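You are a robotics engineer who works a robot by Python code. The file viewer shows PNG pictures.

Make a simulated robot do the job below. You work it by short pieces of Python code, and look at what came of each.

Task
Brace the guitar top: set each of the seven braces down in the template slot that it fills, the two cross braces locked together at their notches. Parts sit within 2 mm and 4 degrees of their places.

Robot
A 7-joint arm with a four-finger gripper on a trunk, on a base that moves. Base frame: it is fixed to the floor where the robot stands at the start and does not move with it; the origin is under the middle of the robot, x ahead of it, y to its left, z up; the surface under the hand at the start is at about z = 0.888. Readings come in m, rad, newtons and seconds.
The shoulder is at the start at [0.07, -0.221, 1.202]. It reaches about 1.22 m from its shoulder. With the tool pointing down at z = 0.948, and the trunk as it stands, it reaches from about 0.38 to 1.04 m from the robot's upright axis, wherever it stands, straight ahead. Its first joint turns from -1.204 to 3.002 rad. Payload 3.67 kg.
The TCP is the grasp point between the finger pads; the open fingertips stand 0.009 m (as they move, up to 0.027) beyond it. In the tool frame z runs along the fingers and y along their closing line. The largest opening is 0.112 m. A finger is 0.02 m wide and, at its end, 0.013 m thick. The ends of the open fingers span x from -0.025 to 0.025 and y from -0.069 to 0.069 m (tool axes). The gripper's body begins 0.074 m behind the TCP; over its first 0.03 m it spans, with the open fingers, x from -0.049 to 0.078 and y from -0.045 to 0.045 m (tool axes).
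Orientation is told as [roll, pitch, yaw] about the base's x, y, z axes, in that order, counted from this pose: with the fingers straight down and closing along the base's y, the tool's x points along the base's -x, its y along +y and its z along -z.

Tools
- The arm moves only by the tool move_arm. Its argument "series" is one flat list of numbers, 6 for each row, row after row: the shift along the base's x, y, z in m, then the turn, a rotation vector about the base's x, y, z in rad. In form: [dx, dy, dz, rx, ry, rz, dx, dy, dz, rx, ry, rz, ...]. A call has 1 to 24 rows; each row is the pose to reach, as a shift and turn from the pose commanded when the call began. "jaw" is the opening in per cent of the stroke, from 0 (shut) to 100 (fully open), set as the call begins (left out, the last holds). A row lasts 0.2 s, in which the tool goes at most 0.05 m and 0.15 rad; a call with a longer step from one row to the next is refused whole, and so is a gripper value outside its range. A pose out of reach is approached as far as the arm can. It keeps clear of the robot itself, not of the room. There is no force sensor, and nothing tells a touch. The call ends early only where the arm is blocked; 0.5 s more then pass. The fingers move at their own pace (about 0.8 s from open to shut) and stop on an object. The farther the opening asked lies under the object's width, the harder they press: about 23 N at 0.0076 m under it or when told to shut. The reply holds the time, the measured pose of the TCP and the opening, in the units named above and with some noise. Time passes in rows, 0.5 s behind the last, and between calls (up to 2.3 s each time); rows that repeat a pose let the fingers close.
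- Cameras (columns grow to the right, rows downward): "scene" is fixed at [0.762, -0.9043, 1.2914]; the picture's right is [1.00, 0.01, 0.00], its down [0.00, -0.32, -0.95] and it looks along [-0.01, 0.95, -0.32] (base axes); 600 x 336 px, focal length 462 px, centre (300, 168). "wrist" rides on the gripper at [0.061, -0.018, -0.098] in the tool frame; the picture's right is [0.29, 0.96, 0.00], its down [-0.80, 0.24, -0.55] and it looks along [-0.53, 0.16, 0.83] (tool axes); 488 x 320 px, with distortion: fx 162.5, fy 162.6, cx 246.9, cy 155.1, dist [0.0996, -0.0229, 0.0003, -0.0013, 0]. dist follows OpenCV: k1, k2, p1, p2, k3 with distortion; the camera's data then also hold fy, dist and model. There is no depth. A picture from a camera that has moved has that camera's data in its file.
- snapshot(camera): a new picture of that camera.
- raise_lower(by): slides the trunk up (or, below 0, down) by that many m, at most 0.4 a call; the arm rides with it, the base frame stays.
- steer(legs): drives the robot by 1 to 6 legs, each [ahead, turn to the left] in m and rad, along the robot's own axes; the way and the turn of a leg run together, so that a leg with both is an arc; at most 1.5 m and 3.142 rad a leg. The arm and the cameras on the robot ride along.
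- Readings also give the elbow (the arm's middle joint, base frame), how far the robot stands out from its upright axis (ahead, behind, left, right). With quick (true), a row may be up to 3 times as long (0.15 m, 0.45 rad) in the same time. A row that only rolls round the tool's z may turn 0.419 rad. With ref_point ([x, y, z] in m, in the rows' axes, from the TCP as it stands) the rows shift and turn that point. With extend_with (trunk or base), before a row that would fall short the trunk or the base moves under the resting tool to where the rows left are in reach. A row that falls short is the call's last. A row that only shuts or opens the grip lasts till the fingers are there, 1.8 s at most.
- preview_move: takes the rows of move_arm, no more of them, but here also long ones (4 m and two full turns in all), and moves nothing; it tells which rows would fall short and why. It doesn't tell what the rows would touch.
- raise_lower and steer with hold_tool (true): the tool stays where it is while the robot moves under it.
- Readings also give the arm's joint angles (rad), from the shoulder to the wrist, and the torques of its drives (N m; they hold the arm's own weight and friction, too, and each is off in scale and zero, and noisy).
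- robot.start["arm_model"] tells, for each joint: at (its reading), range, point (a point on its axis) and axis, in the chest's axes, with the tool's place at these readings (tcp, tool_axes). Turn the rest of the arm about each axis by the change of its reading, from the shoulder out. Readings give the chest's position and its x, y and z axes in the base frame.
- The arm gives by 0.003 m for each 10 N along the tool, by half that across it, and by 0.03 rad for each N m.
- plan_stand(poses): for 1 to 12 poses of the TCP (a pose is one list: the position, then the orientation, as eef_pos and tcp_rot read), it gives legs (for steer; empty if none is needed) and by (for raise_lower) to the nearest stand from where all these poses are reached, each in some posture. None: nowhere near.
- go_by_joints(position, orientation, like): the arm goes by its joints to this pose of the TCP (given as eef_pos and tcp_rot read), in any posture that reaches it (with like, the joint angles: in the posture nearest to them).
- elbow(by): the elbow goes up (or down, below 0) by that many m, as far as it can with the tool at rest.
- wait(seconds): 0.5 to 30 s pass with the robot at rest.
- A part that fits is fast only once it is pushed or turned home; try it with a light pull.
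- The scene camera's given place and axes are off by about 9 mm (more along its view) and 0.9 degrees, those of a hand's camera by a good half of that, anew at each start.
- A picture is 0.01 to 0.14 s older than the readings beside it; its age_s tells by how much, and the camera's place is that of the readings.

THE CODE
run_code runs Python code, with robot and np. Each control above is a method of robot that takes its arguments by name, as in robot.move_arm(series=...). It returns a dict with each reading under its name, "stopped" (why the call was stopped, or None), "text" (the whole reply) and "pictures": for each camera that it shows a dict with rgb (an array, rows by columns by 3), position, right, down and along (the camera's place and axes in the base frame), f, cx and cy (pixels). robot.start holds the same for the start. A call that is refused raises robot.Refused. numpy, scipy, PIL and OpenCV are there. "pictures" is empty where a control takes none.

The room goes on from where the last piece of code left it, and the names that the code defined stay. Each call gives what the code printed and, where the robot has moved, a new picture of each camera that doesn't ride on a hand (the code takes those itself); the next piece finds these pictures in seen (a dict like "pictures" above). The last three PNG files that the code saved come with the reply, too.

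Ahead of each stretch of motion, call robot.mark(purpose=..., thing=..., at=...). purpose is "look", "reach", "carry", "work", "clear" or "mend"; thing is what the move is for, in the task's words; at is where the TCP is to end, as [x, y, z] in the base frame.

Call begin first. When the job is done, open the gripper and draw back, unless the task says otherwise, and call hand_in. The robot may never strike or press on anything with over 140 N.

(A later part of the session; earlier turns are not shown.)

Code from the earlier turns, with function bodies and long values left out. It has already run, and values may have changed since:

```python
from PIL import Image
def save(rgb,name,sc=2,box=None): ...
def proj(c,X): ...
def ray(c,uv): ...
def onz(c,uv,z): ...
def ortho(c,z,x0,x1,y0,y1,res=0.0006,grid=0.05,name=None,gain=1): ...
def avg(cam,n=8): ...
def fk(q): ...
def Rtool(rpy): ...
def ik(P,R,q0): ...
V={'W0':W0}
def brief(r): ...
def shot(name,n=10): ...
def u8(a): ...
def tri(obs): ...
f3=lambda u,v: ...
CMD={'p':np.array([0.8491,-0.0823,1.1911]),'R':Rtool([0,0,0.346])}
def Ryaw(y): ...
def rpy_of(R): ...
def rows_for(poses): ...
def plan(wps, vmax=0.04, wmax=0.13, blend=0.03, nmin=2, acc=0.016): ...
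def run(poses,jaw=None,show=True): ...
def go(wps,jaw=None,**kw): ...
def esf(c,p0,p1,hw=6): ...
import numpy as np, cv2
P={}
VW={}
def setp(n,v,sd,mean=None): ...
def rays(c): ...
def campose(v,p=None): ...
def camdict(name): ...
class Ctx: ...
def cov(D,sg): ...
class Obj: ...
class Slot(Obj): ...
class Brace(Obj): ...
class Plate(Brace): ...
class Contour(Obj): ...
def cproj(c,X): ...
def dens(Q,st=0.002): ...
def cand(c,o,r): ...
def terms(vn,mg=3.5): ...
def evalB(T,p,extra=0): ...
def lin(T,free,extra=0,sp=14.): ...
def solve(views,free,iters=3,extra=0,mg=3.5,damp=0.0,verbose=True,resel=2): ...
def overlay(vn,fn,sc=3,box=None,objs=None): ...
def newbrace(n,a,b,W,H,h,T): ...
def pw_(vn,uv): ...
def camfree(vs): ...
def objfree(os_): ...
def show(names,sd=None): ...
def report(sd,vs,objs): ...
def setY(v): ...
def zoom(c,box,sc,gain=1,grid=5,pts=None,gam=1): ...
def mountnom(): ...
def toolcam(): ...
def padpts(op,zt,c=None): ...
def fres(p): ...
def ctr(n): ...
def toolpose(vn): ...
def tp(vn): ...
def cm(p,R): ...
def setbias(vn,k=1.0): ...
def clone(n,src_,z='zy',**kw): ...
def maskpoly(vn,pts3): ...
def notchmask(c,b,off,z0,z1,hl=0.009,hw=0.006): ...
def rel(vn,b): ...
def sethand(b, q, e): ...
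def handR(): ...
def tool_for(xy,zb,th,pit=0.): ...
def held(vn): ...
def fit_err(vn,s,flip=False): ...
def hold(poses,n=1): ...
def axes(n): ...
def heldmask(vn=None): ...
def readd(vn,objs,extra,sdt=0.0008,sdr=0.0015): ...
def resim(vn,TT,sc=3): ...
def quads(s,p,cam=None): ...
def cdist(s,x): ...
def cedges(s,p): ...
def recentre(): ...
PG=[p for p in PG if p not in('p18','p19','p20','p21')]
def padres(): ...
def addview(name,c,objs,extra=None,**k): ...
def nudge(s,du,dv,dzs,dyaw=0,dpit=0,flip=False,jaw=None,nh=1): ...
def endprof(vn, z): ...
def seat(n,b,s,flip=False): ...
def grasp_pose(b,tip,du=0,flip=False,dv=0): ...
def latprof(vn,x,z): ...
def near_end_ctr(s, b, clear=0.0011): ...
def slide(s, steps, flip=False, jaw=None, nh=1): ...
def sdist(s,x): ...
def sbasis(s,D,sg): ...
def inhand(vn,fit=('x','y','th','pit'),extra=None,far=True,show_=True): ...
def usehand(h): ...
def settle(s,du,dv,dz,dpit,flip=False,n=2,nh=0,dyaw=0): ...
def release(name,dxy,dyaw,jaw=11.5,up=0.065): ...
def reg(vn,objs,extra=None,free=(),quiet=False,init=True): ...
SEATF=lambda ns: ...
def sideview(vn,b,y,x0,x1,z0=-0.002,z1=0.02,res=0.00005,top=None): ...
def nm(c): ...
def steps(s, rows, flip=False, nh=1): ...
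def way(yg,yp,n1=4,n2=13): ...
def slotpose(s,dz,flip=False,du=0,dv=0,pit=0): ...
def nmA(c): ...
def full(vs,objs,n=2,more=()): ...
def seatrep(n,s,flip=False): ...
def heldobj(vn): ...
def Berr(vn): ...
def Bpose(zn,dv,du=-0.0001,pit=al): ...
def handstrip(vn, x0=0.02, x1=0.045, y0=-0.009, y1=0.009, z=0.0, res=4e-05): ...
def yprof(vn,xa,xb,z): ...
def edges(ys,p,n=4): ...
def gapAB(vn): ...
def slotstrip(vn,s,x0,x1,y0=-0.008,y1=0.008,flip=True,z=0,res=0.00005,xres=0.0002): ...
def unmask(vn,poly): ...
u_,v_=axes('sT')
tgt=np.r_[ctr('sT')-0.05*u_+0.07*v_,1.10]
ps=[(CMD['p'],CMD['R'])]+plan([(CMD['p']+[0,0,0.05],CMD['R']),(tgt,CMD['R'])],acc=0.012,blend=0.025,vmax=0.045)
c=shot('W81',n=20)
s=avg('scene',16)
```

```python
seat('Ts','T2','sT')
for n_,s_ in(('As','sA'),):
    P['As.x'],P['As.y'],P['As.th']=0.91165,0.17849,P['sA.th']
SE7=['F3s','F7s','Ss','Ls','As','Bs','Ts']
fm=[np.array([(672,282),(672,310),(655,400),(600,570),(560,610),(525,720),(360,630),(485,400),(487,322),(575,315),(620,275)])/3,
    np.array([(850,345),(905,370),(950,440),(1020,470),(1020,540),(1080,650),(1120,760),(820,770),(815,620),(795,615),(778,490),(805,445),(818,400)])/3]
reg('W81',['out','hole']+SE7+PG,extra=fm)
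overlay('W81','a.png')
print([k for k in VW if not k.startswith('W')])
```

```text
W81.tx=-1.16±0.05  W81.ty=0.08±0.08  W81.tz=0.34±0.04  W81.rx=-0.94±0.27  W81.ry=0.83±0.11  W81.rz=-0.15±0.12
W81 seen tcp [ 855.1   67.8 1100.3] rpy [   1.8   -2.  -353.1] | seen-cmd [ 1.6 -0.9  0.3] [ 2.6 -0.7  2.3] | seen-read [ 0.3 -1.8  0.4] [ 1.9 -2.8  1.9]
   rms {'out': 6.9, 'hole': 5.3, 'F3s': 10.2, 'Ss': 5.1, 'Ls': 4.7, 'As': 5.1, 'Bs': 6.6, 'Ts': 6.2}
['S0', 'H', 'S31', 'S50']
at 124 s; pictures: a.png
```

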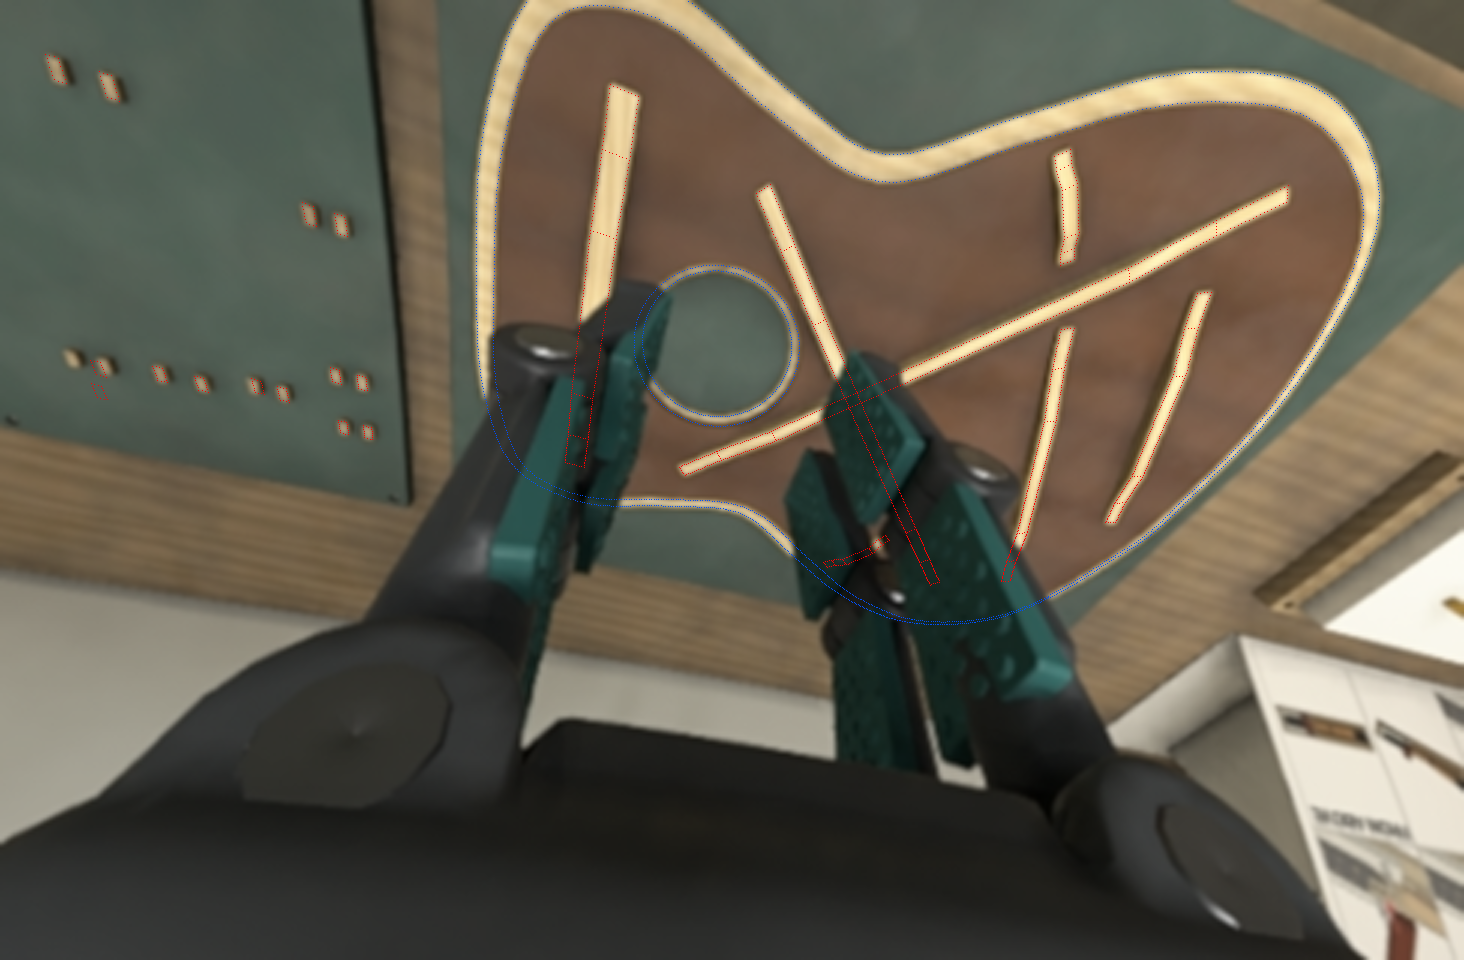

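```python
V['S81']=s
addview('S81',s,['out','hole']+SE7+PG)
for k in('tx','ty','tz','rx','ry','rz'):
    if 'S50.'+k in P and 'S81.'+k in P: P['S81.'+k]=P['S50.'+k]
print({k:(v if not hasattr(v,'shape') else v.shape) for k,v in VW['S81'].items() if k in('cam','n','name')},{k:(v if not hasattr(v,'shape') else v.shape) for k,v in VW['S50'].items() if k in('cam','n','name')})
solve(['S81'],camfree(['S81']),iters=6,verbose=False,resel=2)
for vn in('W76','W80'): reg(vn,['out','hole','F7s','Ls','As','Bs']+PG,extra=heldmask(),quiet=True)
reg('W73',['F3s','out','hole','As','Bs'],quiet=True)
vs=['W73','W76','W80','W81','S81']
fr=camfree(vs)+SEATF(SE7)+[n+'.pit' for n in('As','Bs','Ts','Ls','Ss')]
sd,TT=solve(vs,fr,iters=6,verbose=False,resel=2)
for n_,s_ in zip(SE7,['sFL','sFR','sS','sL','sA','sB','sT']): seatrep(n_,s_)
overlay('S81','b.png',7,(280,125,480,230))
# the rest of the room, against the first scene picture
a0=robot.start['pictures']['scene']['rgb']
Image.fromarray(np.vstack([cv2.resize(u8(x),None,fx=2,fy=2,interpolation=cv2.INTER_CUBIC) for x in(a0,s['rgb'])])).save('a.png')
```

```text
{'name': 'S81'} {'name': 'S50'}
F3s along 0.13 across -0.11 mm, turn 1.5 mrad, foot above floor 0.58 mm, pitch 0.0 mrad
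F7s along -0.35 across -0.31 mm, turn 3.4 mrad, foot above floor 0.31 mm, pitch 0.0 mrad
Ss along -0.09 across -0.02 mm, turn -4.0 mrad, foot above floor 0.49 mm, pitch -1.2 mrad
Ls along -0.52 across 0.45 mm, turn -0.4 mrad, foot above floor 0.10 mm, pitch 1.7 mrad
As along 0.30 across -0.27 mm, turn -2.6 mrad, foot above floor 0.13 mm, pitch 0.8 mrad
Bs along -0.64 across 0.50 mm, turn -0.9 mrad, foot above floor 0.13 mm, pitch -0.5 mrad
Ts along -0.55 across 0.33 mm, turn -2.4 mrad, foot above floor 0.20 mm, pitch -0.9 mrad
at 124 s; pictures: b.png, a.png
```

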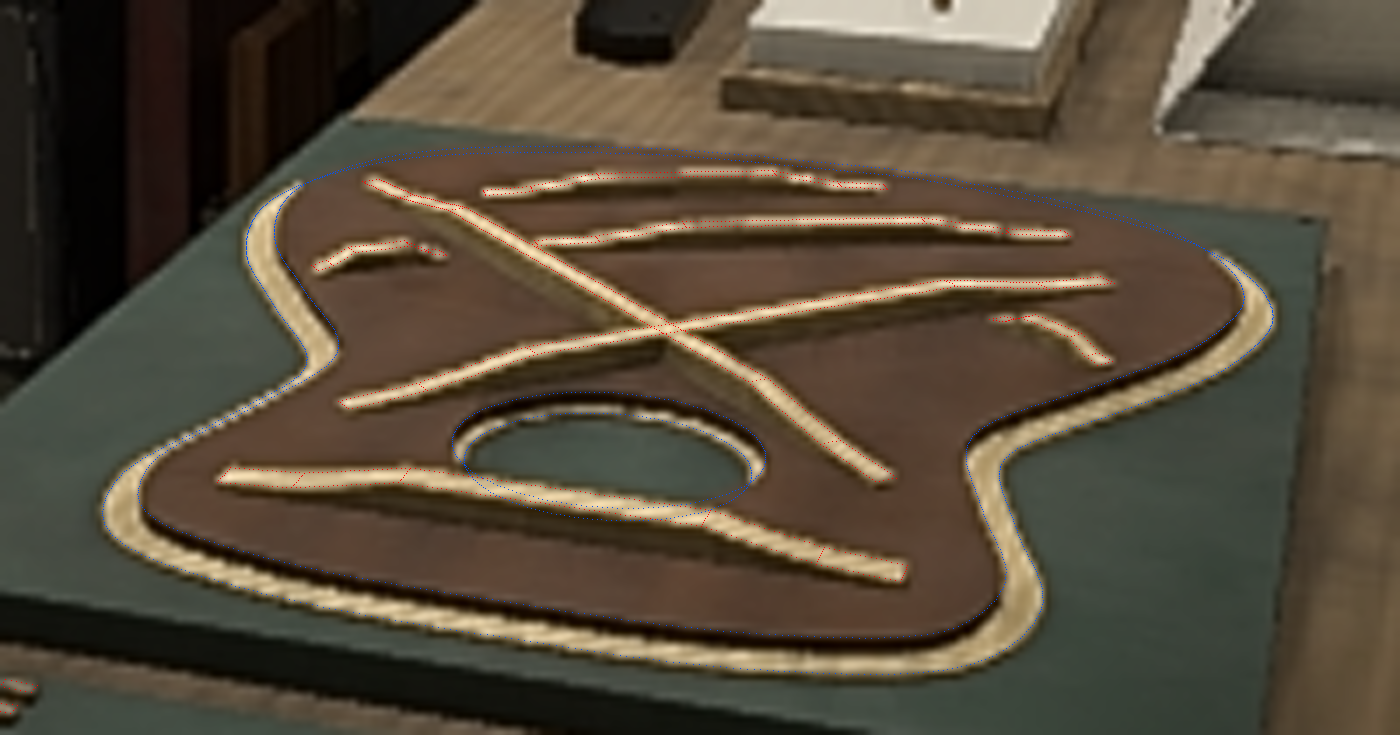

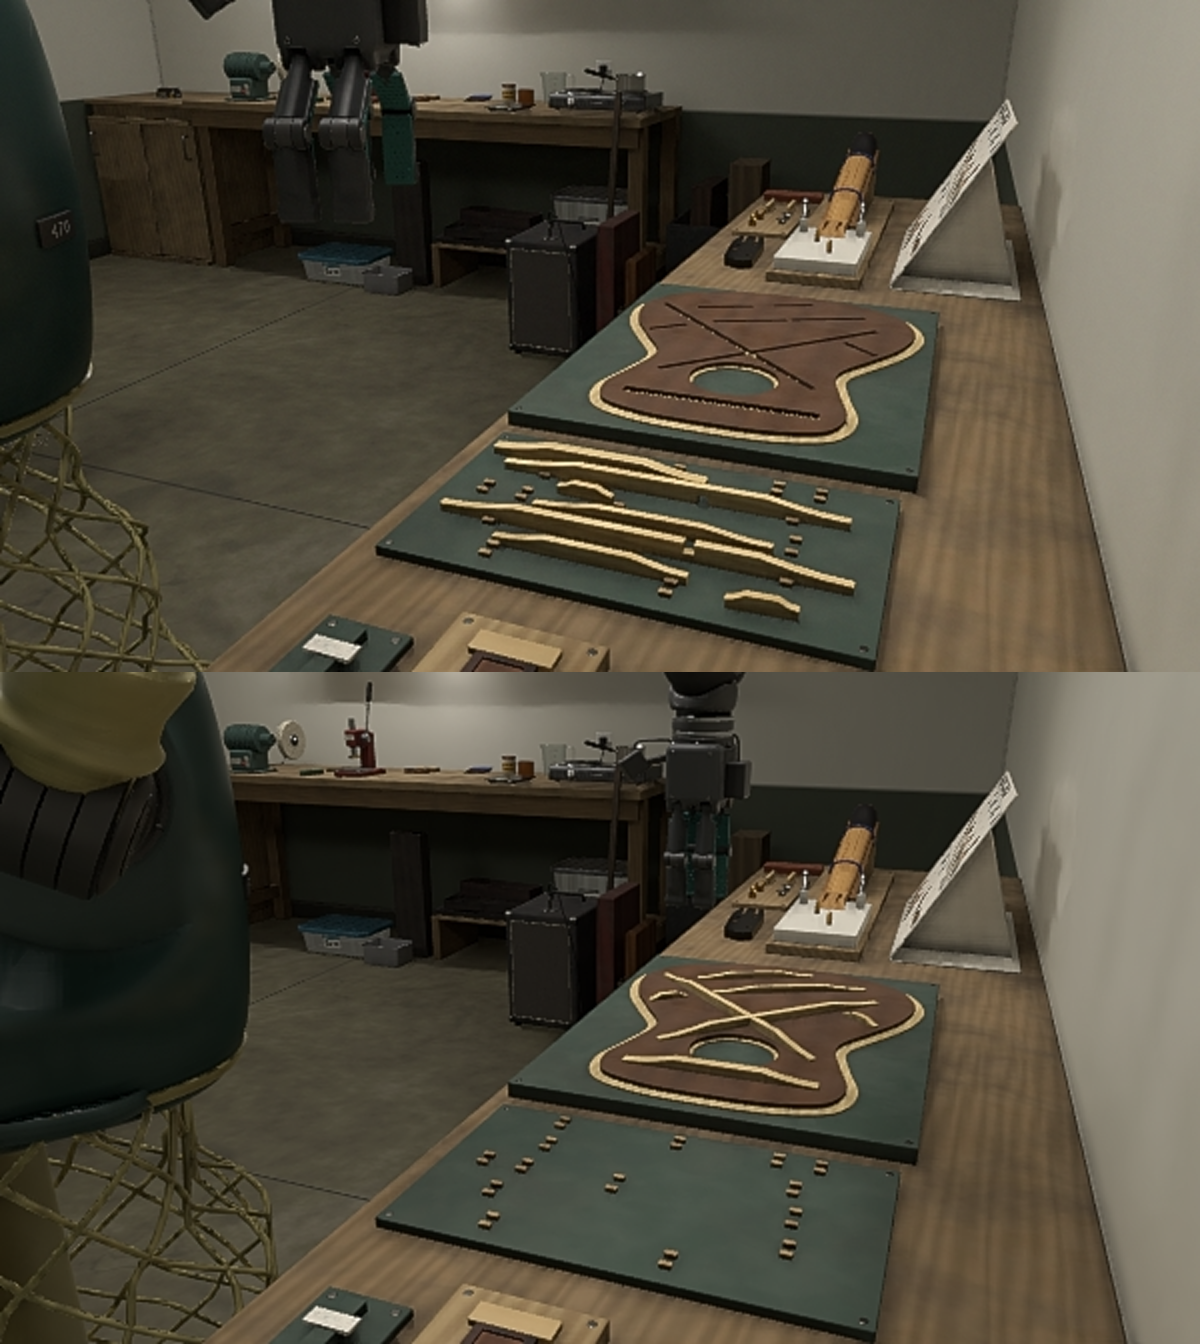

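Request:
hand_in()

```text
Handed in.
```

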